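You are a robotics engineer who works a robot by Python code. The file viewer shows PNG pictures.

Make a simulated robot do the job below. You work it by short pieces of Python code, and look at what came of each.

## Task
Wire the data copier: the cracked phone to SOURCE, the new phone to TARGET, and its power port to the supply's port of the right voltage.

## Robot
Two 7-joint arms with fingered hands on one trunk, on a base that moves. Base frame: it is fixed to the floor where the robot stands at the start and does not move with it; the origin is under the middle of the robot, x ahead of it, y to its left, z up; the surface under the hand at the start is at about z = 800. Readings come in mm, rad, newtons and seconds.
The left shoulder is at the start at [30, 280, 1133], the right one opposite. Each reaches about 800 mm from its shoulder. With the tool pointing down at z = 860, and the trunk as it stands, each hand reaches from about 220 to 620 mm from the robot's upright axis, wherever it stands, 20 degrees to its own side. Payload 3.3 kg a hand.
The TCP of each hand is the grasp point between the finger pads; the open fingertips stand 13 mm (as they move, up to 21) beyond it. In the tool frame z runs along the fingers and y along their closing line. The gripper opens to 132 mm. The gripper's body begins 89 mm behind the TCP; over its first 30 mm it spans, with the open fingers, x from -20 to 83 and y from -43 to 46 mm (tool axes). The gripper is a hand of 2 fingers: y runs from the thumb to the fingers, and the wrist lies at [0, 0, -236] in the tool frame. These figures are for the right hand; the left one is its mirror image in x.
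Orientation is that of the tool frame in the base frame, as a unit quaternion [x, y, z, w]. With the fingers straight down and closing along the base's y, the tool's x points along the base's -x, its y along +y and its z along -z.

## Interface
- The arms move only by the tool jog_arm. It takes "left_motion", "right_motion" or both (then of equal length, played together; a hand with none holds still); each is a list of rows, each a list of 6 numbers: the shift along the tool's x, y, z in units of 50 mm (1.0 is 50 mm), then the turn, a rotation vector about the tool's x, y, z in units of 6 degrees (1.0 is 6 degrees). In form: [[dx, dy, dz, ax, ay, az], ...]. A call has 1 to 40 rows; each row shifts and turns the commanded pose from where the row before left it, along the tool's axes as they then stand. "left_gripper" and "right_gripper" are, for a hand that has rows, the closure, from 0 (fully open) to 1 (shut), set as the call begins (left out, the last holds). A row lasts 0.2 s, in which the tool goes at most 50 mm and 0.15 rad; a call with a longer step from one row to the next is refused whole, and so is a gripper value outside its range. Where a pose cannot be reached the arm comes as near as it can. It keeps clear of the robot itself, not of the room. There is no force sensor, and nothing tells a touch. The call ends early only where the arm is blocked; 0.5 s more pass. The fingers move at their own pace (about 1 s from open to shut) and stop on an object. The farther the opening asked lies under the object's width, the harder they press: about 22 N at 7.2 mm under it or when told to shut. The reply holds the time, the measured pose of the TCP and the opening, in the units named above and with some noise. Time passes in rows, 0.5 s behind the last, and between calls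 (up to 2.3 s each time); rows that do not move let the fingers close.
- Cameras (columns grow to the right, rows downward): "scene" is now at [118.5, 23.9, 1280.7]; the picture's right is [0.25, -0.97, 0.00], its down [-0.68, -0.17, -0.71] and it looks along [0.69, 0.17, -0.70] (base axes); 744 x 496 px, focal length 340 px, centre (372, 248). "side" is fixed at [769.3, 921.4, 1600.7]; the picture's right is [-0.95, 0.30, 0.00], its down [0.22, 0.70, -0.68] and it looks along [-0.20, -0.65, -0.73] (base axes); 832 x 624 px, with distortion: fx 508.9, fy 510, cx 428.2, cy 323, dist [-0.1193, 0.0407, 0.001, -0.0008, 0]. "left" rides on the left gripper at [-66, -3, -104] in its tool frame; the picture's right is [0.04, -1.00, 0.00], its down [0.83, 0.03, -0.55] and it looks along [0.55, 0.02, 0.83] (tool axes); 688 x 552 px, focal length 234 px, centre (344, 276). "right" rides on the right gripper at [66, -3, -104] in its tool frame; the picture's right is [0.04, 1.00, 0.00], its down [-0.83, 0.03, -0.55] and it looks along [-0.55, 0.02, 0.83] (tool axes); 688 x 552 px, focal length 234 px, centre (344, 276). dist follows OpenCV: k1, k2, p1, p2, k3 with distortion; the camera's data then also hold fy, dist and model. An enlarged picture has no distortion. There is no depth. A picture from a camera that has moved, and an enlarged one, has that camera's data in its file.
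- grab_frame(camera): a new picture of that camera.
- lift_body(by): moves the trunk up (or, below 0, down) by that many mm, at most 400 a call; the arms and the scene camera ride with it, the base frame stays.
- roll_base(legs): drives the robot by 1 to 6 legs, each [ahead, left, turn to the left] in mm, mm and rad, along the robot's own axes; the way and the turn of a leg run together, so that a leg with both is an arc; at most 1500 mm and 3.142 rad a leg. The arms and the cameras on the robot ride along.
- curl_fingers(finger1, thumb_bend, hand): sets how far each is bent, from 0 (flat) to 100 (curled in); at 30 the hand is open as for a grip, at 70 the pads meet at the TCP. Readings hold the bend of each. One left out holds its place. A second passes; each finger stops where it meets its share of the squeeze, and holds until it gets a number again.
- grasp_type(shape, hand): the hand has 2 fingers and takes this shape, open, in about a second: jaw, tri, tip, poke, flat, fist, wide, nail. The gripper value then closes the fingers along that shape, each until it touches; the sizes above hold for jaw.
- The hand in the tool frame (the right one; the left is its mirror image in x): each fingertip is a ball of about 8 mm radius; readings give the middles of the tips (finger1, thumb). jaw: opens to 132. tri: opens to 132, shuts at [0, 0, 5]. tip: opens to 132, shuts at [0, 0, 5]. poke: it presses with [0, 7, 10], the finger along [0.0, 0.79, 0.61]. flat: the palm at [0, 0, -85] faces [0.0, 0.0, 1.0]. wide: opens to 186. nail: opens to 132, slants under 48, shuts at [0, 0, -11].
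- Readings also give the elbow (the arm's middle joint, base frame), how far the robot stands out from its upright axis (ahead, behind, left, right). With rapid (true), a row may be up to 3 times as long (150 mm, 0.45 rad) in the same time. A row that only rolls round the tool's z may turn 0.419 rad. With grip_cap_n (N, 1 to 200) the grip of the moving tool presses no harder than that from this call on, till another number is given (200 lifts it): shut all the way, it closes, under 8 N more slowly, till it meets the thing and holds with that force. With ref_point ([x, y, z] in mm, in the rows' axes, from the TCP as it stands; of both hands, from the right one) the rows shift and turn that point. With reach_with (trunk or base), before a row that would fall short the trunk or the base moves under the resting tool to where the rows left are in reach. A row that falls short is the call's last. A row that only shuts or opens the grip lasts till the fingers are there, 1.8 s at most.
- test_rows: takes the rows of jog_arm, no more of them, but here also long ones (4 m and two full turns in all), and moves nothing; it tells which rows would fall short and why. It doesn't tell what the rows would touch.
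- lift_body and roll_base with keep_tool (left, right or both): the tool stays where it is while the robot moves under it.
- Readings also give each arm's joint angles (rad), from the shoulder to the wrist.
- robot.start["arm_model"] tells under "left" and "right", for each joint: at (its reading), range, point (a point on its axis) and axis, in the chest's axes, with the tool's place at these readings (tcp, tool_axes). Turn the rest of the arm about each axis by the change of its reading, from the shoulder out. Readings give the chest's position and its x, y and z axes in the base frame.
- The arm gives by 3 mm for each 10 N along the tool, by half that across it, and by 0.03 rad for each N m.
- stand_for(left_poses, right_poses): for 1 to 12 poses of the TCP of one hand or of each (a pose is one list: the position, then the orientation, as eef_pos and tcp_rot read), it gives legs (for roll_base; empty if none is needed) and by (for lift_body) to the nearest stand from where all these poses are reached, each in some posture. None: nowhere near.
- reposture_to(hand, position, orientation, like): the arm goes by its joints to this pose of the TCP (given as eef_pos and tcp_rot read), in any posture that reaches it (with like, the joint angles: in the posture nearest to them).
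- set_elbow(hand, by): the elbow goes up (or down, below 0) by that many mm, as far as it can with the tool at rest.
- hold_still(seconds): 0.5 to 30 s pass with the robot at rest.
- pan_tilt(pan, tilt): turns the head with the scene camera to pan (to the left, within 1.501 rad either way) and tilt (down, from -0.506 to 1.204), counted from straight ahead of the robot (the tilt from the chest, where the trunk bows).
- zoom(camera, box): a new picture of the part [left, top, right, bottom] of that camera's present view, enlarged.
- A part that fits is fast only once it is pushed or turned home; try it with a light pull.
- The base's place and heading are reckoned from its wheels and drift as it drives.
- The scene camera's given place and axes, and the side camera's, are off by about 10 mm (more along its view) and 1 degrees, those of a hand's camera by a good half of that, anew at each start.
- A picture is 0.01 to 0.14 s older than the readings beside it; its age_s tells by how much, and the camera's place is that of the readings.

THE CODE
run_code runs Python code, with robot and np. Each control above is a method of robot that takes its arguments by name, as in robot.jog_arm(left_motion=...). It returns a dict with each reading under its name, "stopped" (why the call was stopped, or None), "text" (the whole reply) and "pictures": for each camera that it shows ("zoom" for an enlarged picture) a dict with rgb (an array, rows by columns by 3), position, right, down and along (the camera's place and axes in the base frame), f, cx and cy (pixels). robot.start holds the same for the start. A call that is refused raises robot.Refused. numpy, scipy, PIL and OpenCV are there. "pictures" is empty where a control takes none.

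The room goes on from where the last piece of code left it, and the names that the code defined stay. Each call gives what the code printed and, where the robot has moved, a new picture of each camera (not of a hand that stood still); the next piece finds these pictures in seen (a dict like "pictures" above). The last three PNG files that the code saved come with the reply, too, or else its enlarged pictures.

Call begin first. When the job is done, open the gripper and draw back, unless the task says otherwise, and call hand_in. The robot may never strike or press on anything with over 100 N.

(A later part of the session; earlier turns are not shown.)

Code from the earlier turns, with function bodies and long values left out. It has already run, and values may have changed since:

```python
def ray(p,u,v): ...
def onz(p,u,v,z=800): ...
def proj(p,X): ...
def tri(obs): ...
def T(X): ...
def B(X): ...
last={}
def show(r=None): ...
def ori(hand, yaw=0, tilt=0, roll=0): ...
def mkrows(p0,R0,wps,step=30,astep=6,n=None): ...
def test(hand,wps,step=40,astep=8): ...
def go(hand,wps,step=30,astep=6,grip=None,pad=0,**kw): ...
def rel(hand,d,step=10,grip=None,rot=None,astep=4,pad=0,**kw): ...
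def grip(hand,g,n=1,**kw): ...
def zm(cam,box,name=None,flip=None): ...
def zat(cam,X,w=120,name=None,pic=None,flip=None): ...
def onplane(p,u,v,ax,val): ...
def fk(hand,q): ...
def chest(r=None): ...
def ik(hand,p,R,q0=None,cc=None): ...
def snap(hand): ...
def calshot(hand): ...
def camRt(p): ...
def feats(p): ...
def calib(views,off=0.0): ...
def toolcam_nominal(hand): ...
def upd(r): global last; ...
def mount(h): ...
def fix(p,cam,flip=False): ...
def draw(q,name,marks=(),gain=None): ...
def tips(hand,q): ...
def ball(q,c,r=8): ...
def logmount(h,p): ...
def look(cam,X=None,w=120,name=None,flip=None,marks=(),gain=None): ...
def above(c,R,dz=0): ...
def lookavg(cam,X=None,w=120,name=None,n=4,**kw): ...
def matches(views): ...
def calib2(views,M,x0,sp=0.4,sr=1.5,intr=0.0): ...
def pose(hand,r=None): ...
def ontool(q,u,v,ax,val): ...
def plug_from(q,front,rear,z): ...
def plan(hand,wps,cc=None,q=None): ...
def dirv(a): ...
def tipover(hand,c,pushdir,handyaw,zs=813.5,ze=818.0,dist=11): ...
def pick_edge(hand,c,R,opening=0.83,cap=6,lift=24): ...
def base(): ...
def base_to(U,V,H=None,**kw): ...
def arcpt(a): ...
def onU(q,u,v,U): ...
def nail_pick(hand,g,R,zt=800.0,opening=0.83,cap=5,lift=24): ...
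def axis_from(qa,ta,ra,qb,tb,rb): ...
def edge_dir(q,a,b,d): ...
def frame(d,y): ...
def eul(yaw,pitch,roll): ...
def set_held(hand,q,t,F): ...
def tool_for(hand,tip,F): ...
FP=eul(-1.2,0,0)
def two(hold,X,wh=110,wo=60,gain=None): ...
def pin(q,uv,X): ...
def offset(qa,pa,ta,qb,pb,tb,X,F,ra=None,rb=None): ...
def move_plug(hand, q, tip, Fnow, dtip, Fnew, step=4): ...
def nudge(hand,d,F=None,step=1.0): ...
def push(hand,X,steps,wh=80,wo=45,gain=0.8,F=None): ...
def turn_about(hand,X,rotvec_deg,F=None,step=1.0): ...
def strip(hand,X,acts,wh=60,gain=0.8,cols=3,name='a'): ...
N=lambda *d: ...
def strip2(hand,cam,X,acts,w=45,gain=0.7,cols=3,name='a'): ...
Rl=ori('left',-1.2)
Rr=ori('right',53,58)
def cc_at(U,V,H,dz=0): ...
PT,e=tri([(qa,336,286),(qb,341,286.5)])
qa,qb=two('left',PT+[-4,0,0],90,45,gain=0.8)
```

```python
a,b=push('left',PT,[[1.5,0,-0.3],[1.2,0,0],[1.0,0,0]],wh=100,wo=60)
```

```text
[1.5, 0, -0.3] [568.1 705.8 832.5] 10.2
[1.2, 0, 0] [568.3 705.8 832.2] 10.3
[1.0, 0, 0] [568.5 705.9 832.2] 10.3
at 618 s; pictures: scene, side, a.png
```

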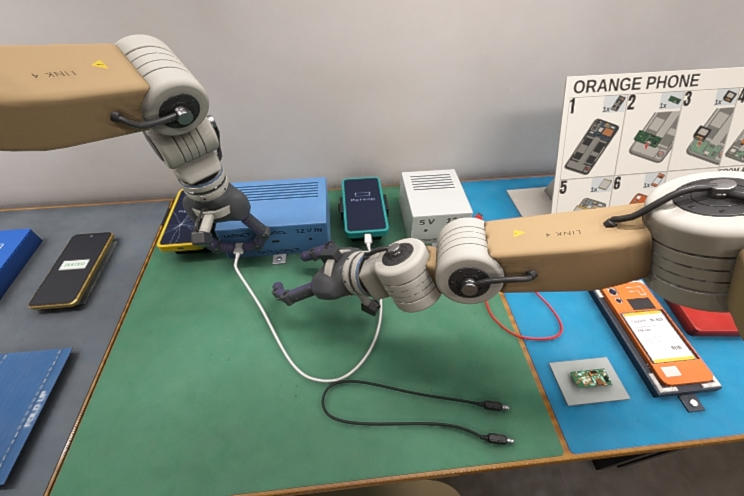

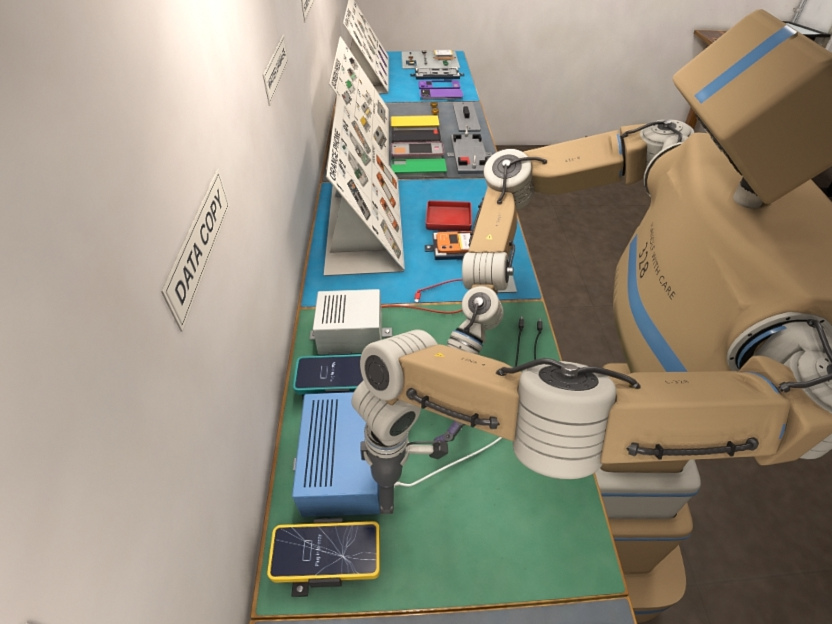

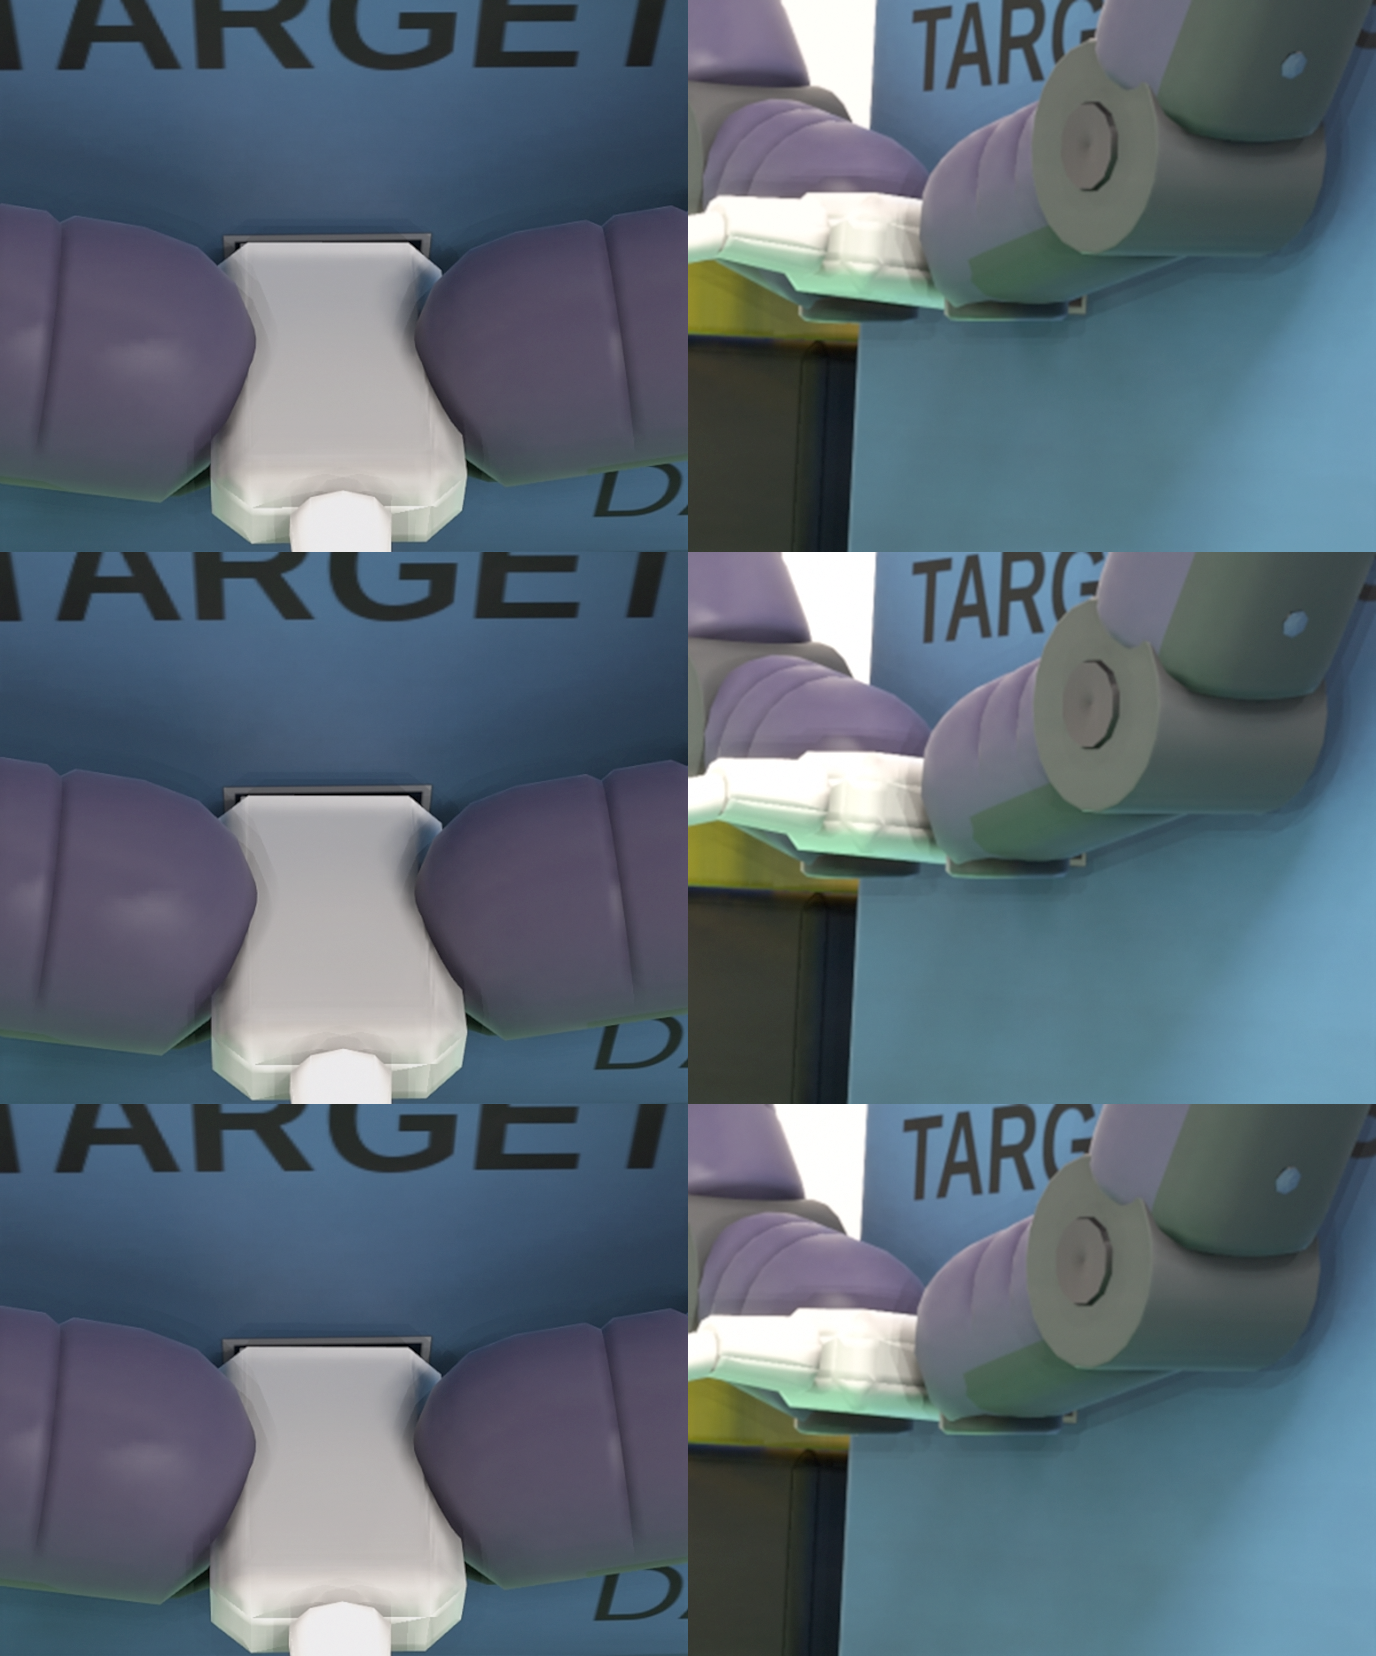

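```python
nudge('left',[-3.5,0,0],step=1); a2=look('left',PT,100); print(a2['toolp'])
grip('left',0.8,n=5); print(last['left_opening'])
nudge('left',[-6,0,0],step=3)
rel('left',[0,0,25],step=8)
b=look('right',PT+[-8,0,0],50,'b',gain=0.9)
a4=look('left',PT,90,'a')
```

```text
[567.7 706.1 832.9]
25.9
at 622 s; pictures: scene, left, side, b.png, a.png
```

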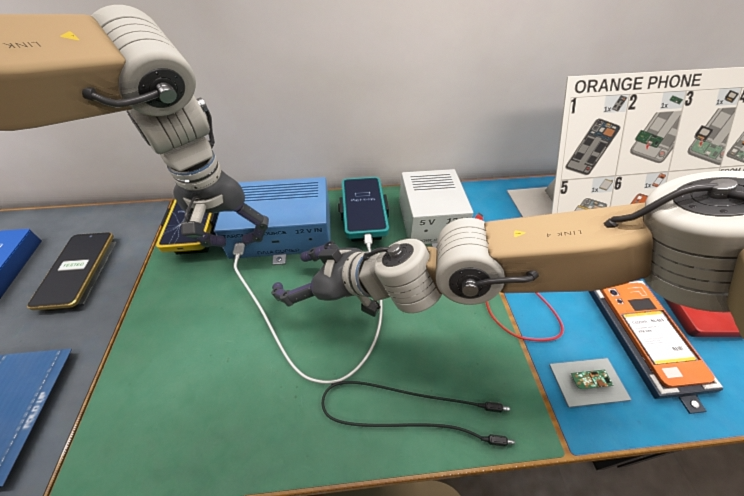

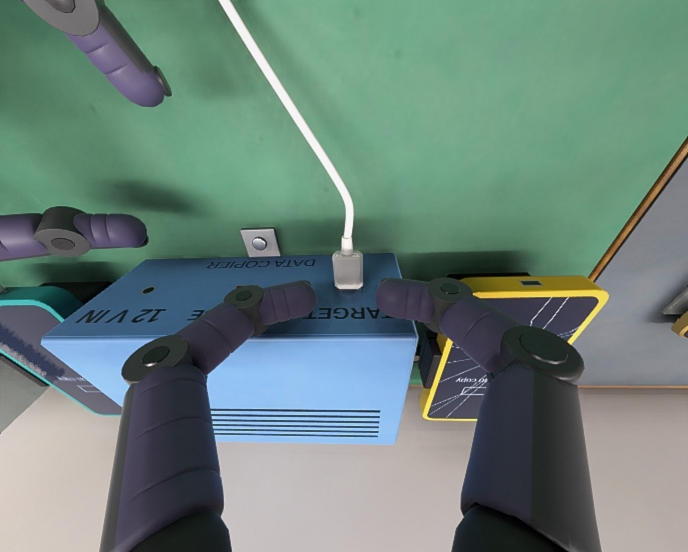

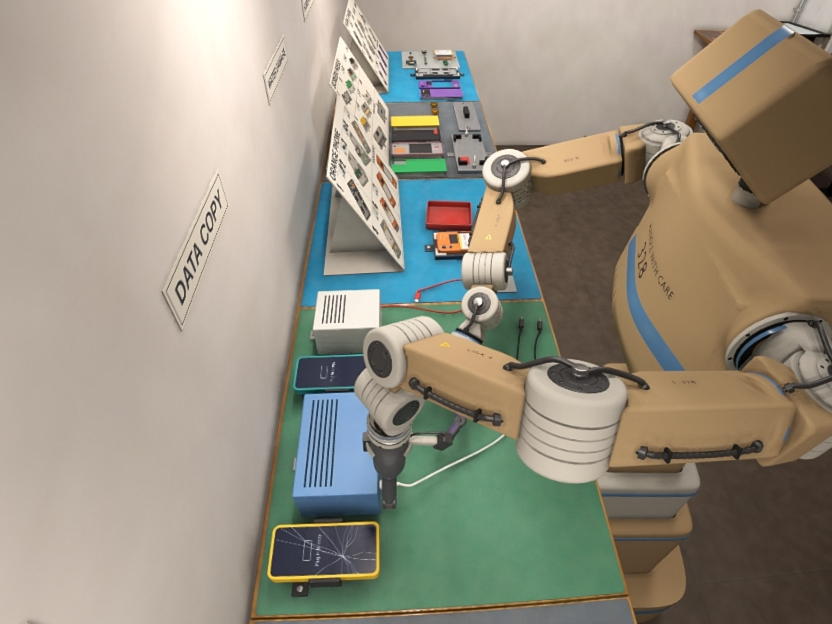

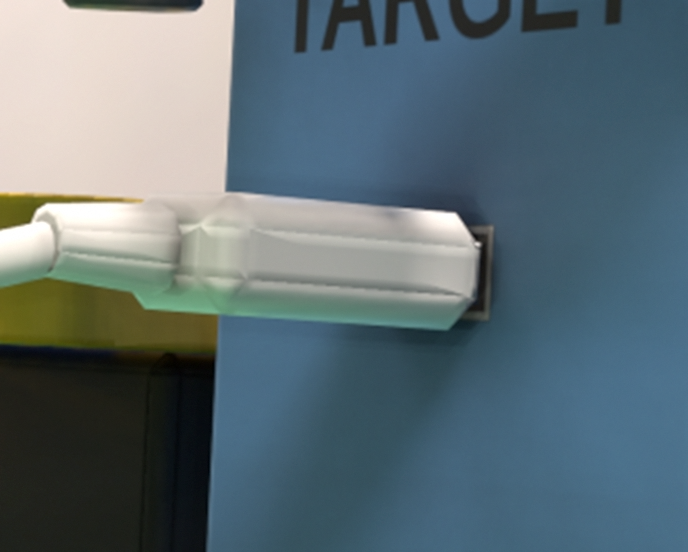

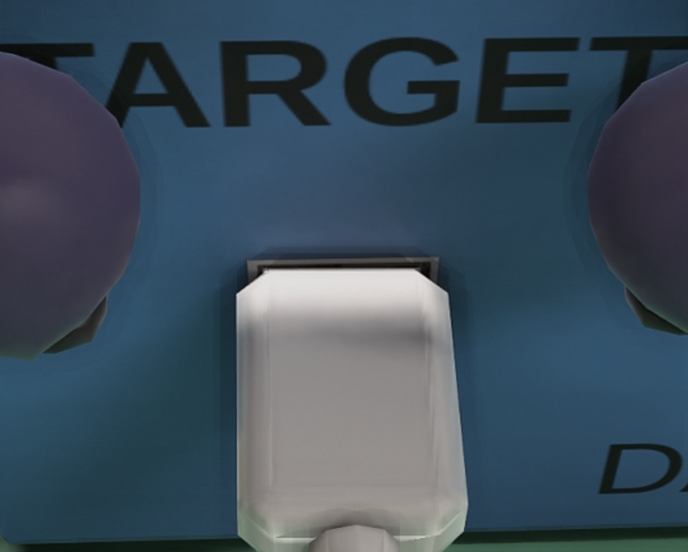

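```python
go('left',[([520,720,900],Rl),([420,850,950],Rl)],step=35)
wps=[([490,590,900],Rr),([450,450,930],ori('right',60,25)),([470,280,900],ori('right',90))]
r=test('right',wps)
if 'every row' in r['text']:
    go('right',wps,step=35,astep=7)
    upd(robot.grasp_type(shape='nail',hand='right'))
    go('right',[([485,250,860],ori('right',90))],step=20,grip=0.7)
    q=look('right',[488,248,805],200,'a')
show()
```

```text
every row is in reach
right fingertips at the last pose, as now bent (base frame): [[488.0, 166.0, 894.0], [557.0, 148.0, 894.0]]
left T [420.4 850.8 949.6] x [1.0, -0.028, 0.002] z [0.002, 0.002, -1.0] open 25.9 q [2.316, 0.871, -2.189, 2.016, -1.344, 0.368, 1.134] elb [ 272.9  996.1 1286.7]
right T [484.8 250.5 860.2] x [0.006, -1.0, 0.0] z [-0.003, -0.0, -1.0] open 83.5 q [1.899, 0.246, -2.232, 1.237, -1.096, 0.456, -0.681] elb [ 297.1  174.4 1232.1]
t 629.3 base [ 24.2 537.2] -6.71 chest [  40.9  534.4 1165.1] travel [-445.0, 316.0]
at 629 s; pictures: scene, right, left, side, a.png
```

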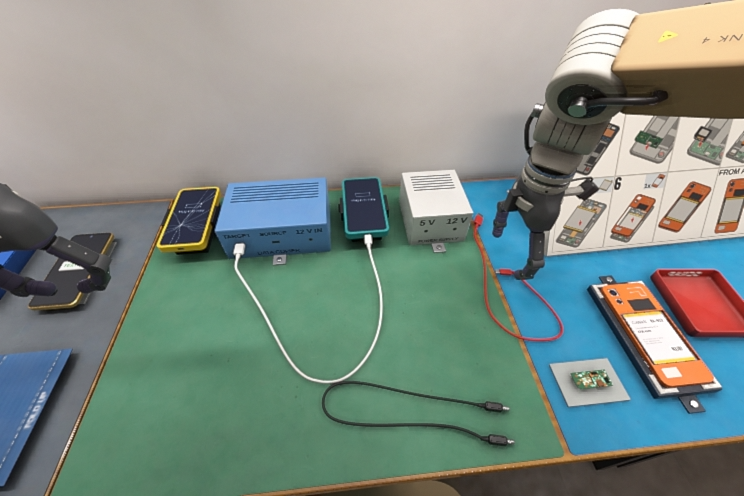

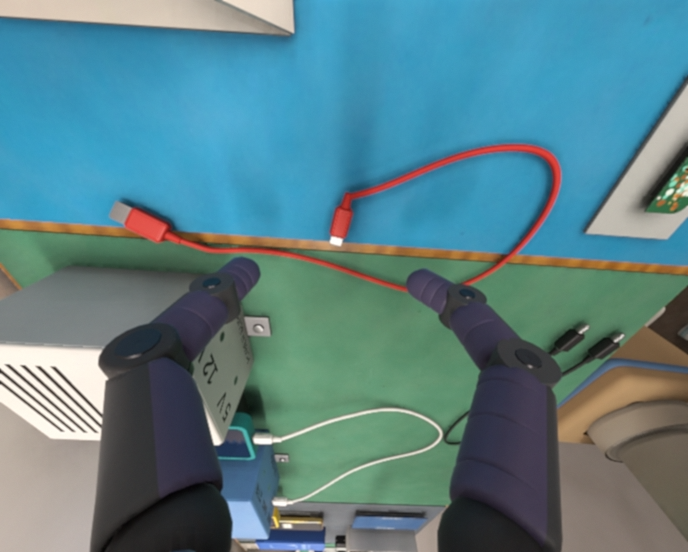

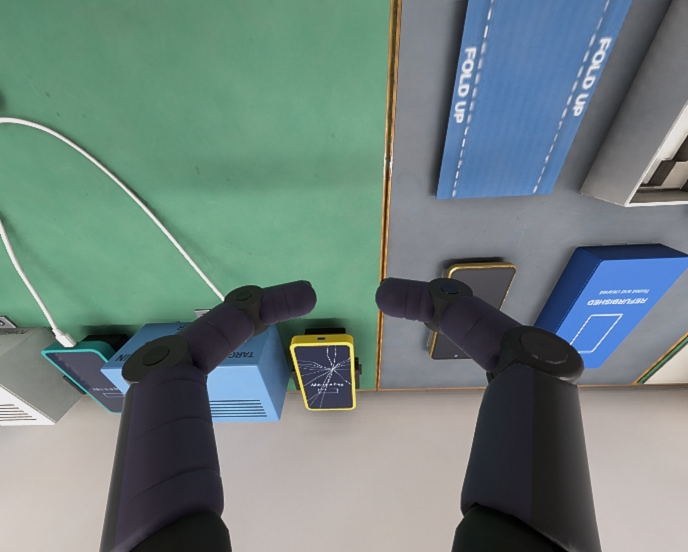

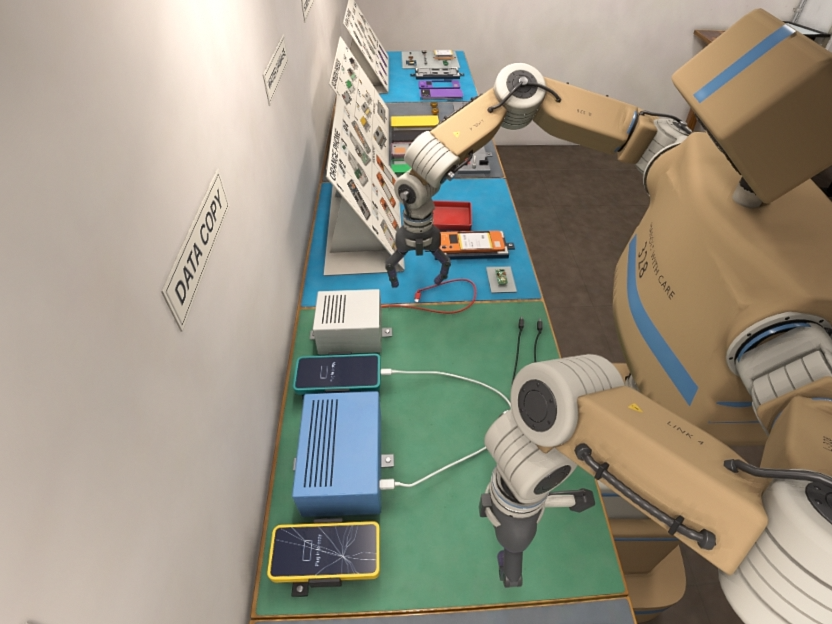

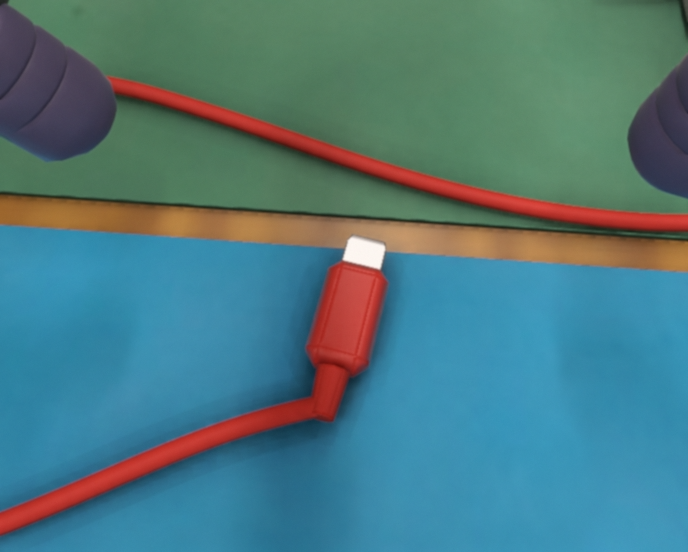

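```python
c,yw=plug_from(q,(358,264),(335,350),807.5)
grip('right',0.83,n=4)
q=nail_pick('right',c-dirv(yw)*1,ori('right',yw),zt=797.0,opening=0.83)
```

```text
front [491.  249.4 807.5] rear [487.3 231.6 807.5] len 18.1 yaw 78.2
down [490.1 240.3 797.7] [[0.3, 18.9, -11.3], [0.3, -20.6, -10.4]]
shut [489.8 239.8 797.2] 9.9 [[-0.3, 11.0, -12.8], [0.2, -14.2, -12.0]]
8.6 [[0.4, 10.7, -10.6], [0.2, -14.2, -12.0]]
at 637 s; pictures: scene, right, side, a.png, b.png, c.png
```

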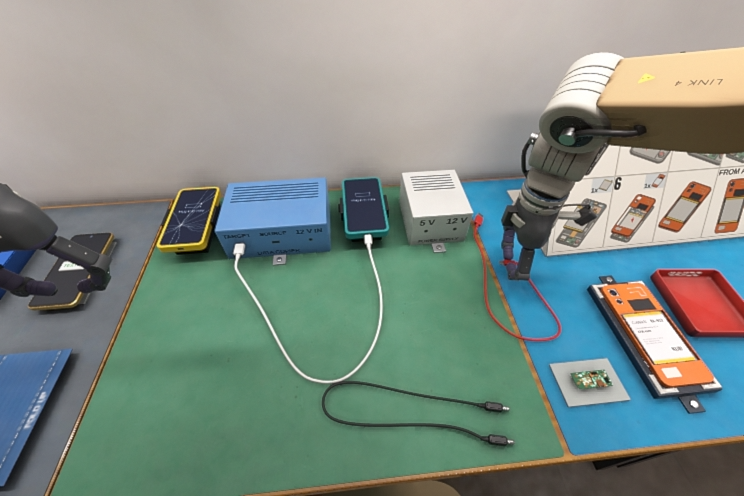

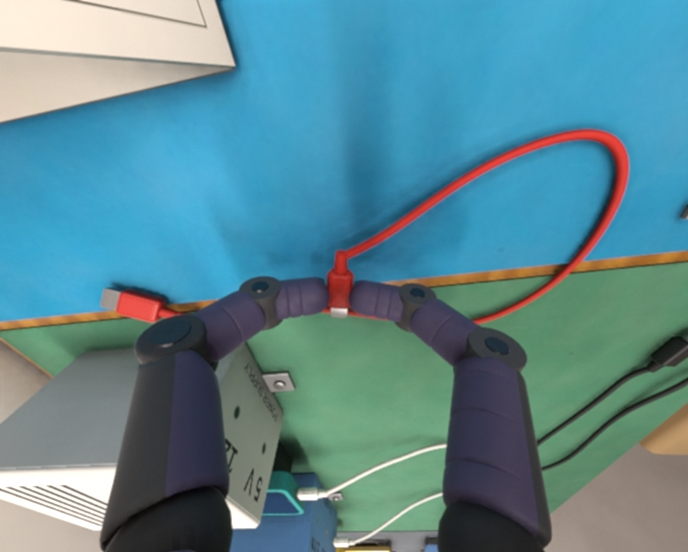

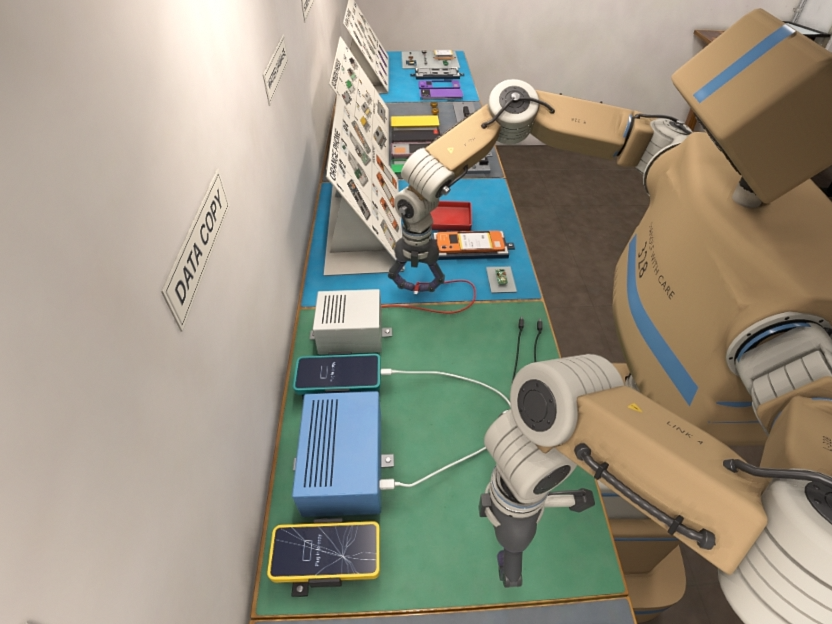

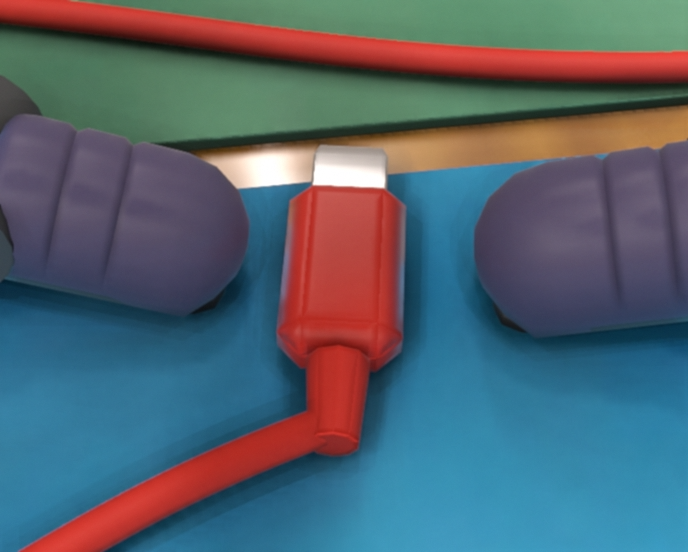

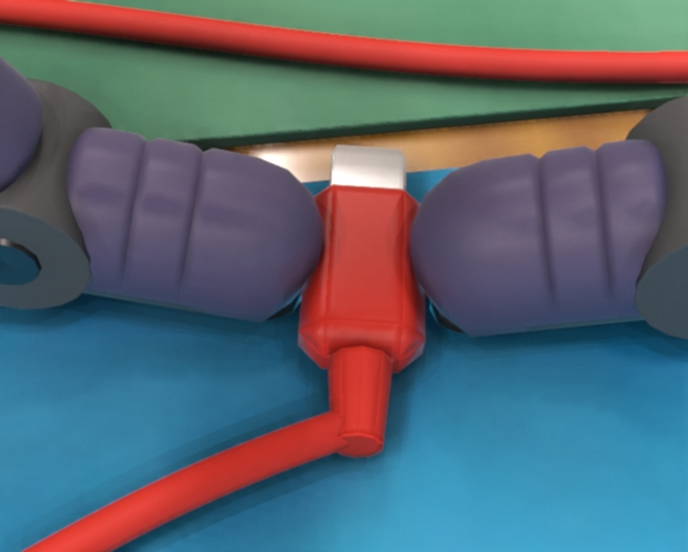

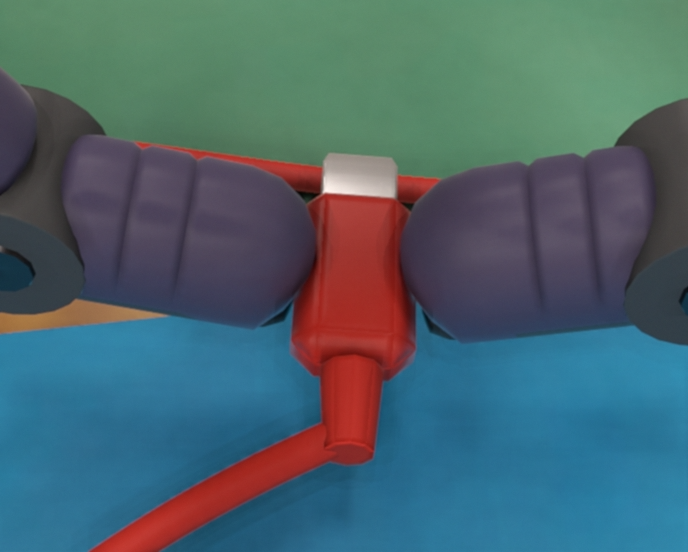

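```python
grip('right',1.0,n=3,grip_cap_n=12)
wps=[([470,250,900],ori('right',60)),([450,300,960],ori('right',10)),([450,430,950],ori('right',10))]
r=test('right',wps)
if 'every row' in r['text']:
    go('right',wps,step=20,astep=5)
q=look('scene',[450,350,850],420,'a')
show()
```

```text
every row is in reach
right fingertips at the last pose, as now bent (base frame): [[542.0, 318.0, 963.0], [540.0, 294.0, 964.0]]
left T [420.4 850.7 949.6] x [1.0, -0.028, 0.002] z [0.002, 0.002, -1.0] open 25.9 q [2.32, 0.866, -2.187, 2.016, -1.347, 0.374, 1.136] elb [ 275.4  998.1 1284.4]
right T [448.4 429.5 950.7] x [-0.985, -0.174, 0.006] z [-0.008, 0.007, -1.0] open 6.9 q [2.07, -0.112, -1.997, 1.223, -1.271, 0.599, 1.04] elb [ 289.6  282.7 1281.2]
t 642.9 base [ 24.2 537.2] -6.71 chest [  38.8  536.3 1163.9] travel [-445.0, 316.0]
at 643 s; pictures: scene, right, side, a.png
```

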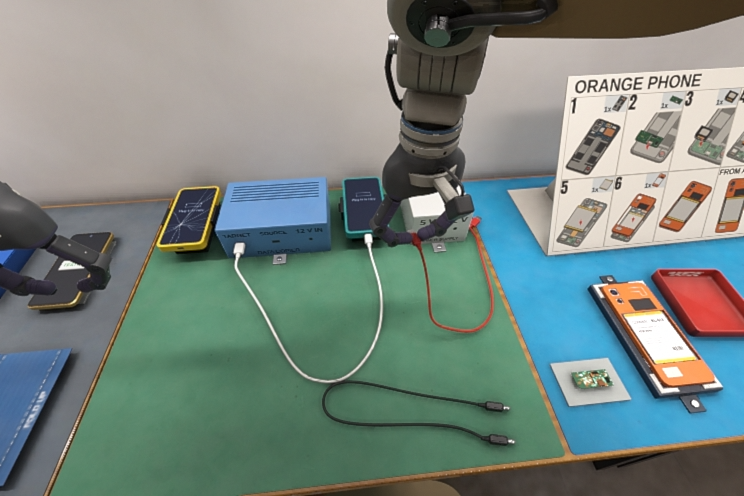

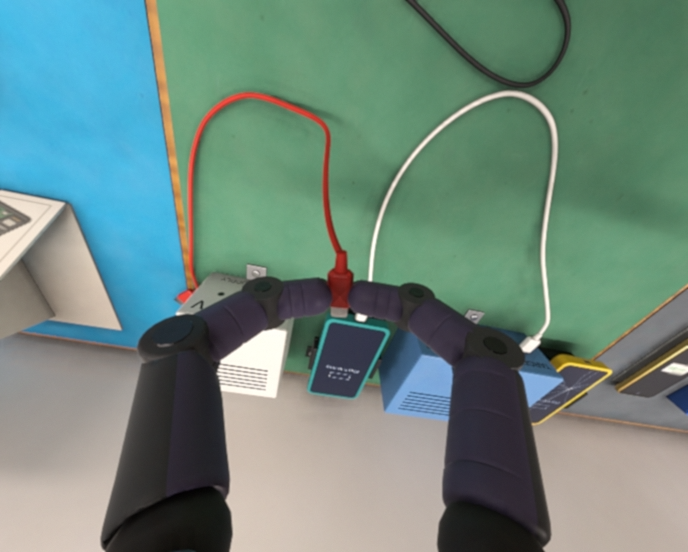

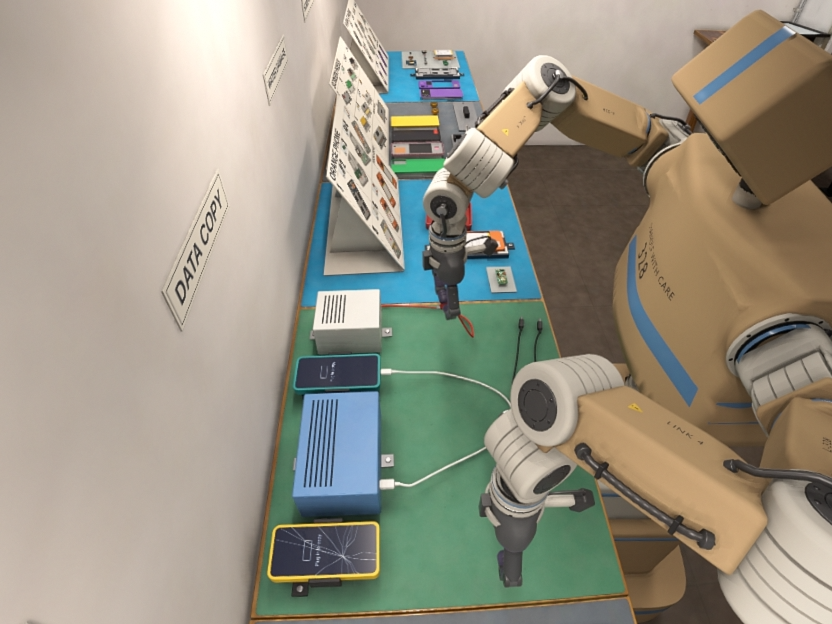

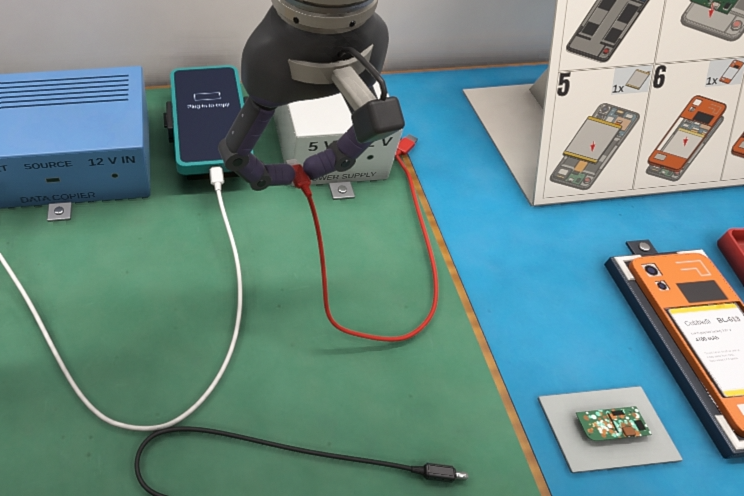

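```python
go('right',[([400,430,930],ori('right',10))],step=20)
base_to(24,537,26); print(last['stopped'])
show()
wps=[([400,740,880],ori('right',35)),([420,745,815],ori('right',35))]
r=test('right',wps)
q=look('scene',[450,500,830],600,'a')
```

```text
base [ 28.9 537.   26.1]
None
left T [ 186.9 1012.8  950.2] x [0.855, 0.519, 0.002] z [0.001, 0.003, -1.0] open 25.9 q [2.321, 0.866, -2.185, 2.014, -1.347, 0.374, 1.136] elb [ -12.2 1060.6 1286.1]
right T [396.4 649.7 929.3] x [-0.732, -0.682, -0.002] z [0.002, 0.001, -1.0] open 7.3 q [2.079, -0.009, -1.943, 1.593, -1.18, 0.456, 1.316] elb [ 401.9  436.5 1287.7]
t 646.0 base [ 28.9 537. ] 26.12 chest [  36.9  543.2 1161.9] travel [-444.0, 317.0]
right hand would fall short: row 3, 5 (row 3: the arm would meet the robot's body; short by 31.0 mm and 0.035 rad; the last pose is in reach with the trunk moved by -400.0 mm; with reach_with the robot looks for a place from which the rows are in reach)
right fingertips at the last pose, as now bent (base frame): [[586.0, 631.0, 827.0], [594.0, 609.0, 827.0]]
at 646 s; pictures: scene, right, left, side, a.png
```

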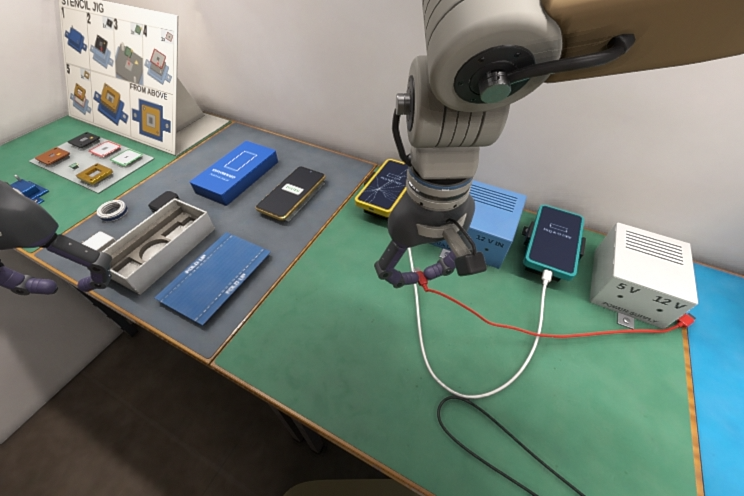

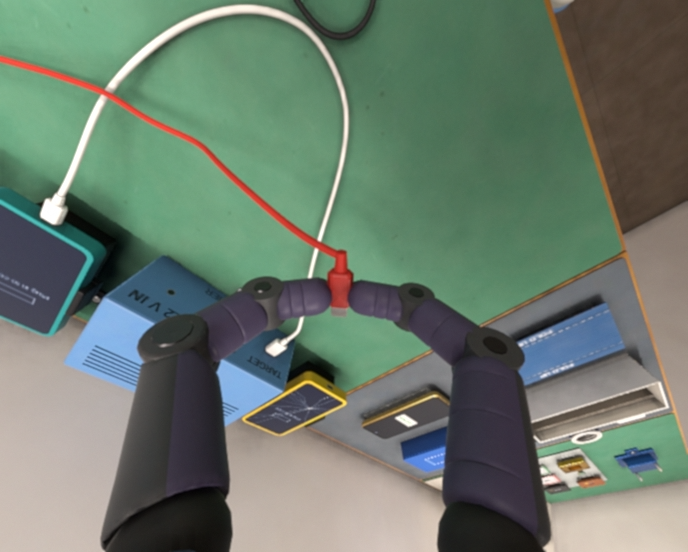

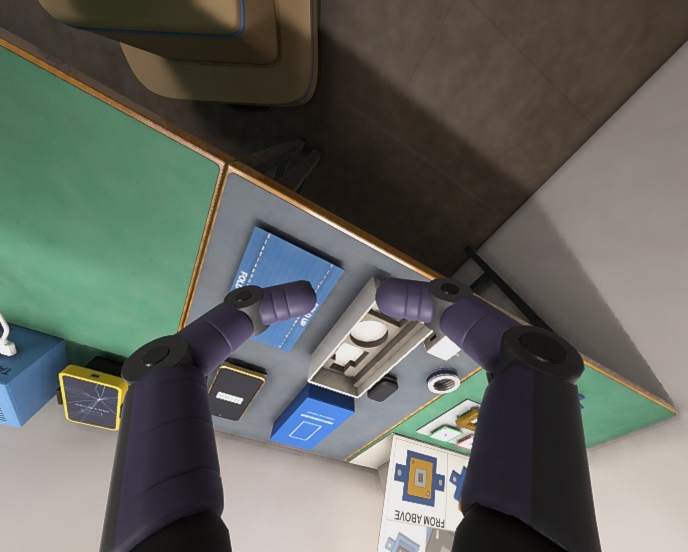

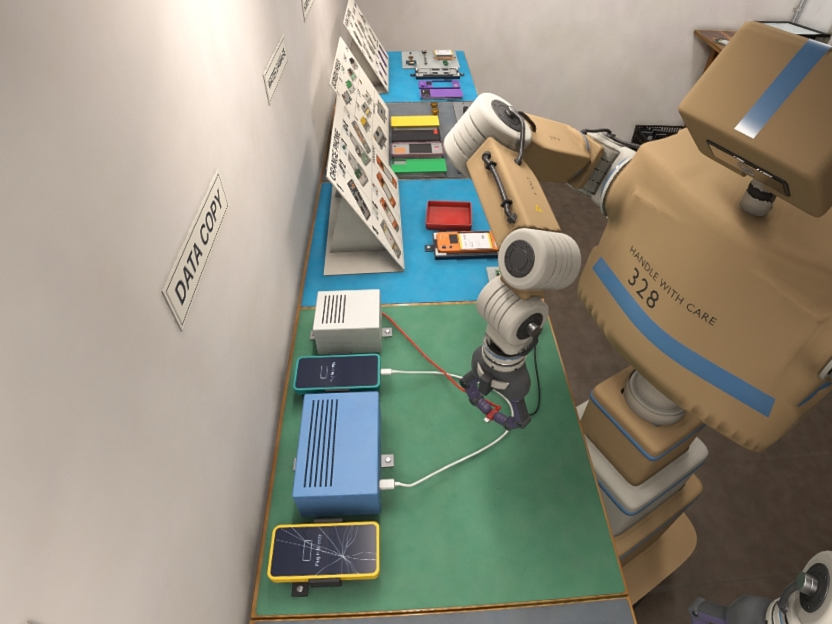

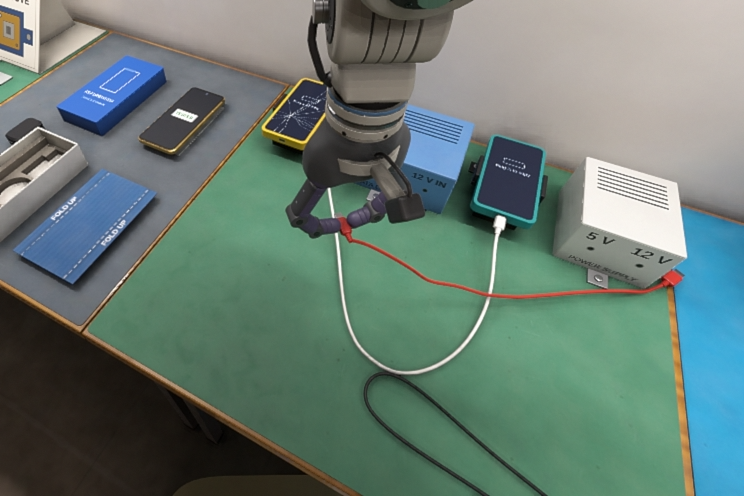

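```python
qs=look('scene')
for px in [(412,250),(416,300),(423,350),(440,385),(480,398),(520,370),(540,335)]: print(onz(qs,*px,z=802))
for t in [(385,700),(370,695),(400,705)]:
    print(t); r=test('right',[([t[0],t[1],880],ori('right',50)),([t[0],t[1],798],ori('right',50))])
```

```text
[551.  708.8 802. ]
[448.1 660.  802. ]
[368.1 617.  802. ]
[329. 576. 802.]
[336.9 519.4 802. ]
[403.  476.1 802. ]
[475.1 458.  802. ]
(385, 700)
every row is in reach
right fingertips at the last pose, as now bent (base frame): [[543.0, 589.0, 815.0], [553.0, 574.0, 807.0]]
(370, 695)
every row is in reach
right fingertips at the last pose, as now bent (base frame): [[527.0, 588.0, 815.0], [537.0, 573.0, 807.0]]
(400, 705)
every row is in reach
right fingertips at the last pose, as now bent (base frame): [[558.0, 590.0, 815.0], [569.0, 576.0, 807.0]]
at 648 s; pictures: scene, side
```

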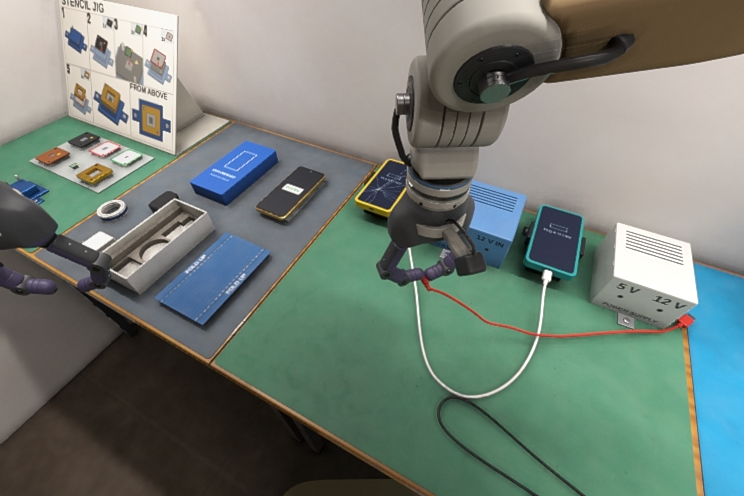

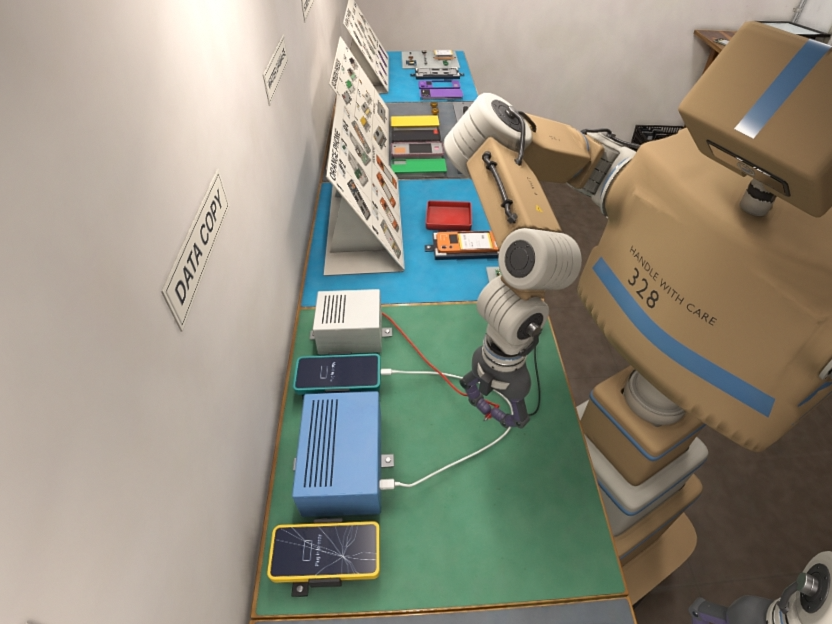

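```python
R=ori('right',50)
go('right',[([380,703,880],R),([380,703,812],R)],step=15,astep=4)
go('right',[([380,703,797.5],R)],step=4)
qa=look('right',[380,703,805],200,'a')
grip('right',0.82,n=5)
rel('right',[0,0,50],step=12)
qb=look('right',[380,703,805],200,'b')
show()
```

```text
left T [ 186.9 1012.9  950.2] x [0.855, 0.519, 0.0] z [-0.001, 0.002, -1.0] open 25.9 q [2.321, 0.866, -2.185, 2.014, -1.347, 0.375, 1.136] elb [ -12.4 1060.5 1283. ]
right T [380.3 703.  848.4] x [-0.642, -0.766, 0.002] z [0.004, -0.007, -1.0] open 23.1 q [1.871, -0.253, -2.054, 1.281, -1.11, 0.394, 1.15] elb [ 377.5  504.  1221.7]
t 655.6 base [ 28.9 537. ] 26.12 chest [  37.6  542.  1162.4] travel [-444.0, 317.0]
at 656 s; pictures: scene, right, side, a.png, b.png
```

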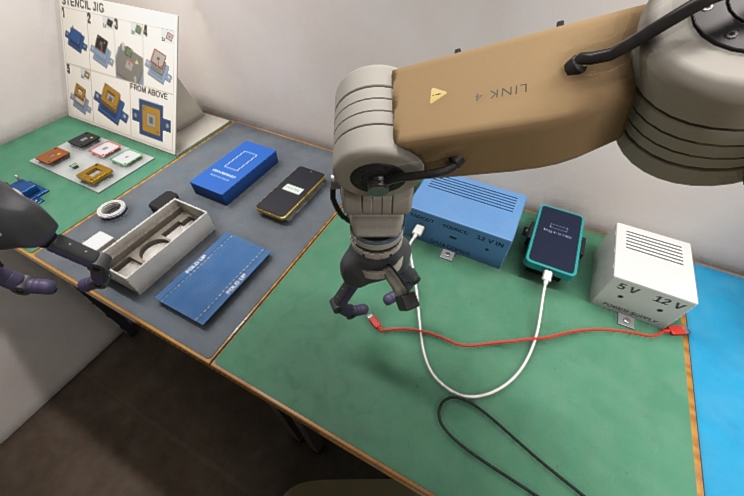

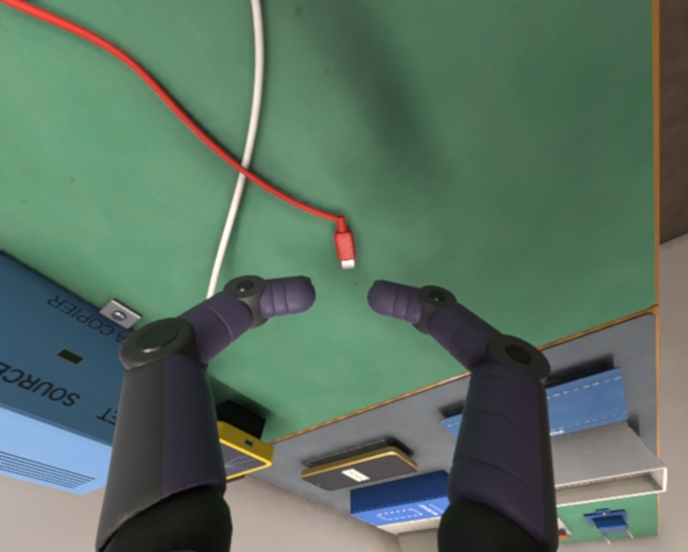

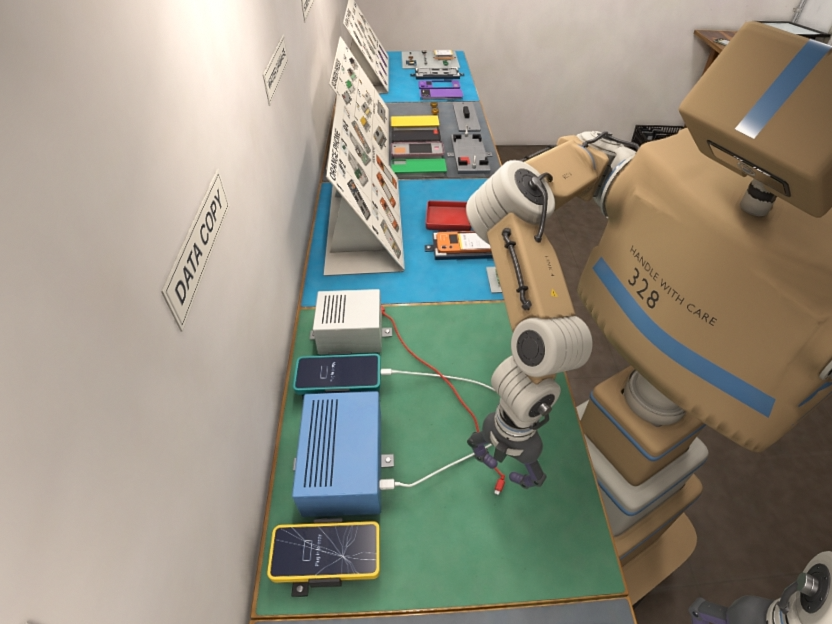

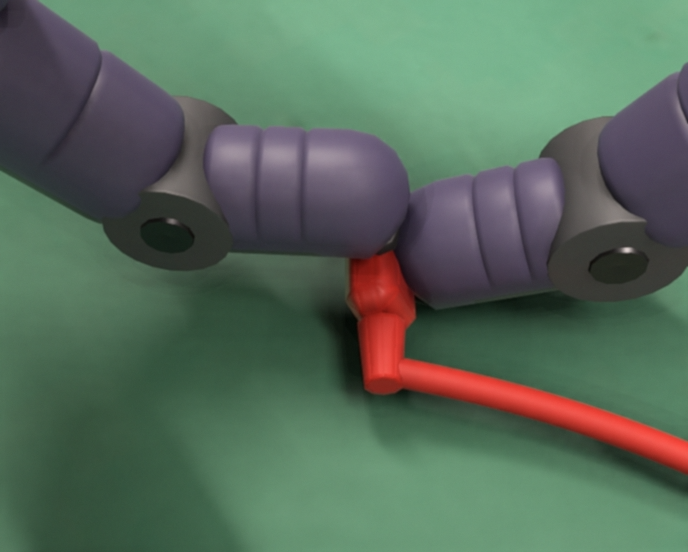

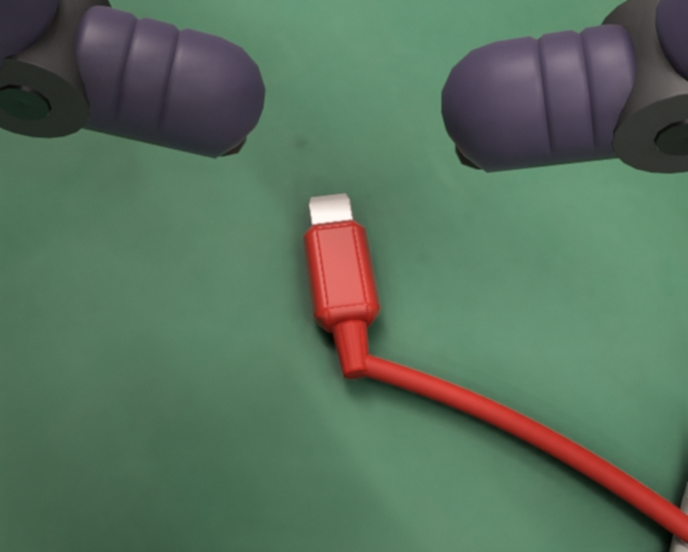

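```python
go('right',[([400,660,940],ori('right',40)),([450,560,950],ori('right',26))],step=35)
base_to(28,537,-5); print(last['stopped'])
wps=[([500,290,930],ori('right',-10)),([545,270,915],ori('right',-45))]
r=test('right',wps)
if 'every row' in r['text']:
    go('right',wps,step=35,astep=7)
q=look('right',[560,275,805],220,'a')
show()
```

```text
base [ 26.6 538.1  -4.4]
None
every row is in reach
right fingertips at the last pose, as now bent (base frame): [[612.0, 140.0, 925.0], [578.0, 119.0, 926.0]]
left T [408.6 864.8 948.7] x [1.0, 0.01, 0.002] z [0.001, 0.004, -1.0] open 25.9 q [2.328, 0.869, -2.185, 2.016, -1.353, 0.379, 1.133] elb [ 256.5 1010.2 1282.6]
right T [544.3 272.5 914.8] x [-0.709, 0.705, -0.005] z [0.003, -0.005, -1.0] open 23.1 q [1.918, 0.005, -2.388, 0.728, -1.225, 0.798, 1.445] elb [ 320.6  250.9 1230.6]
t 662.6 base [ 26.5 538.2] -4.36 chest [  41.6  535.9 1161.1] travel [-445.0, 316.0]
at 663 s; pictures: scene, right, left, side, a.png
```

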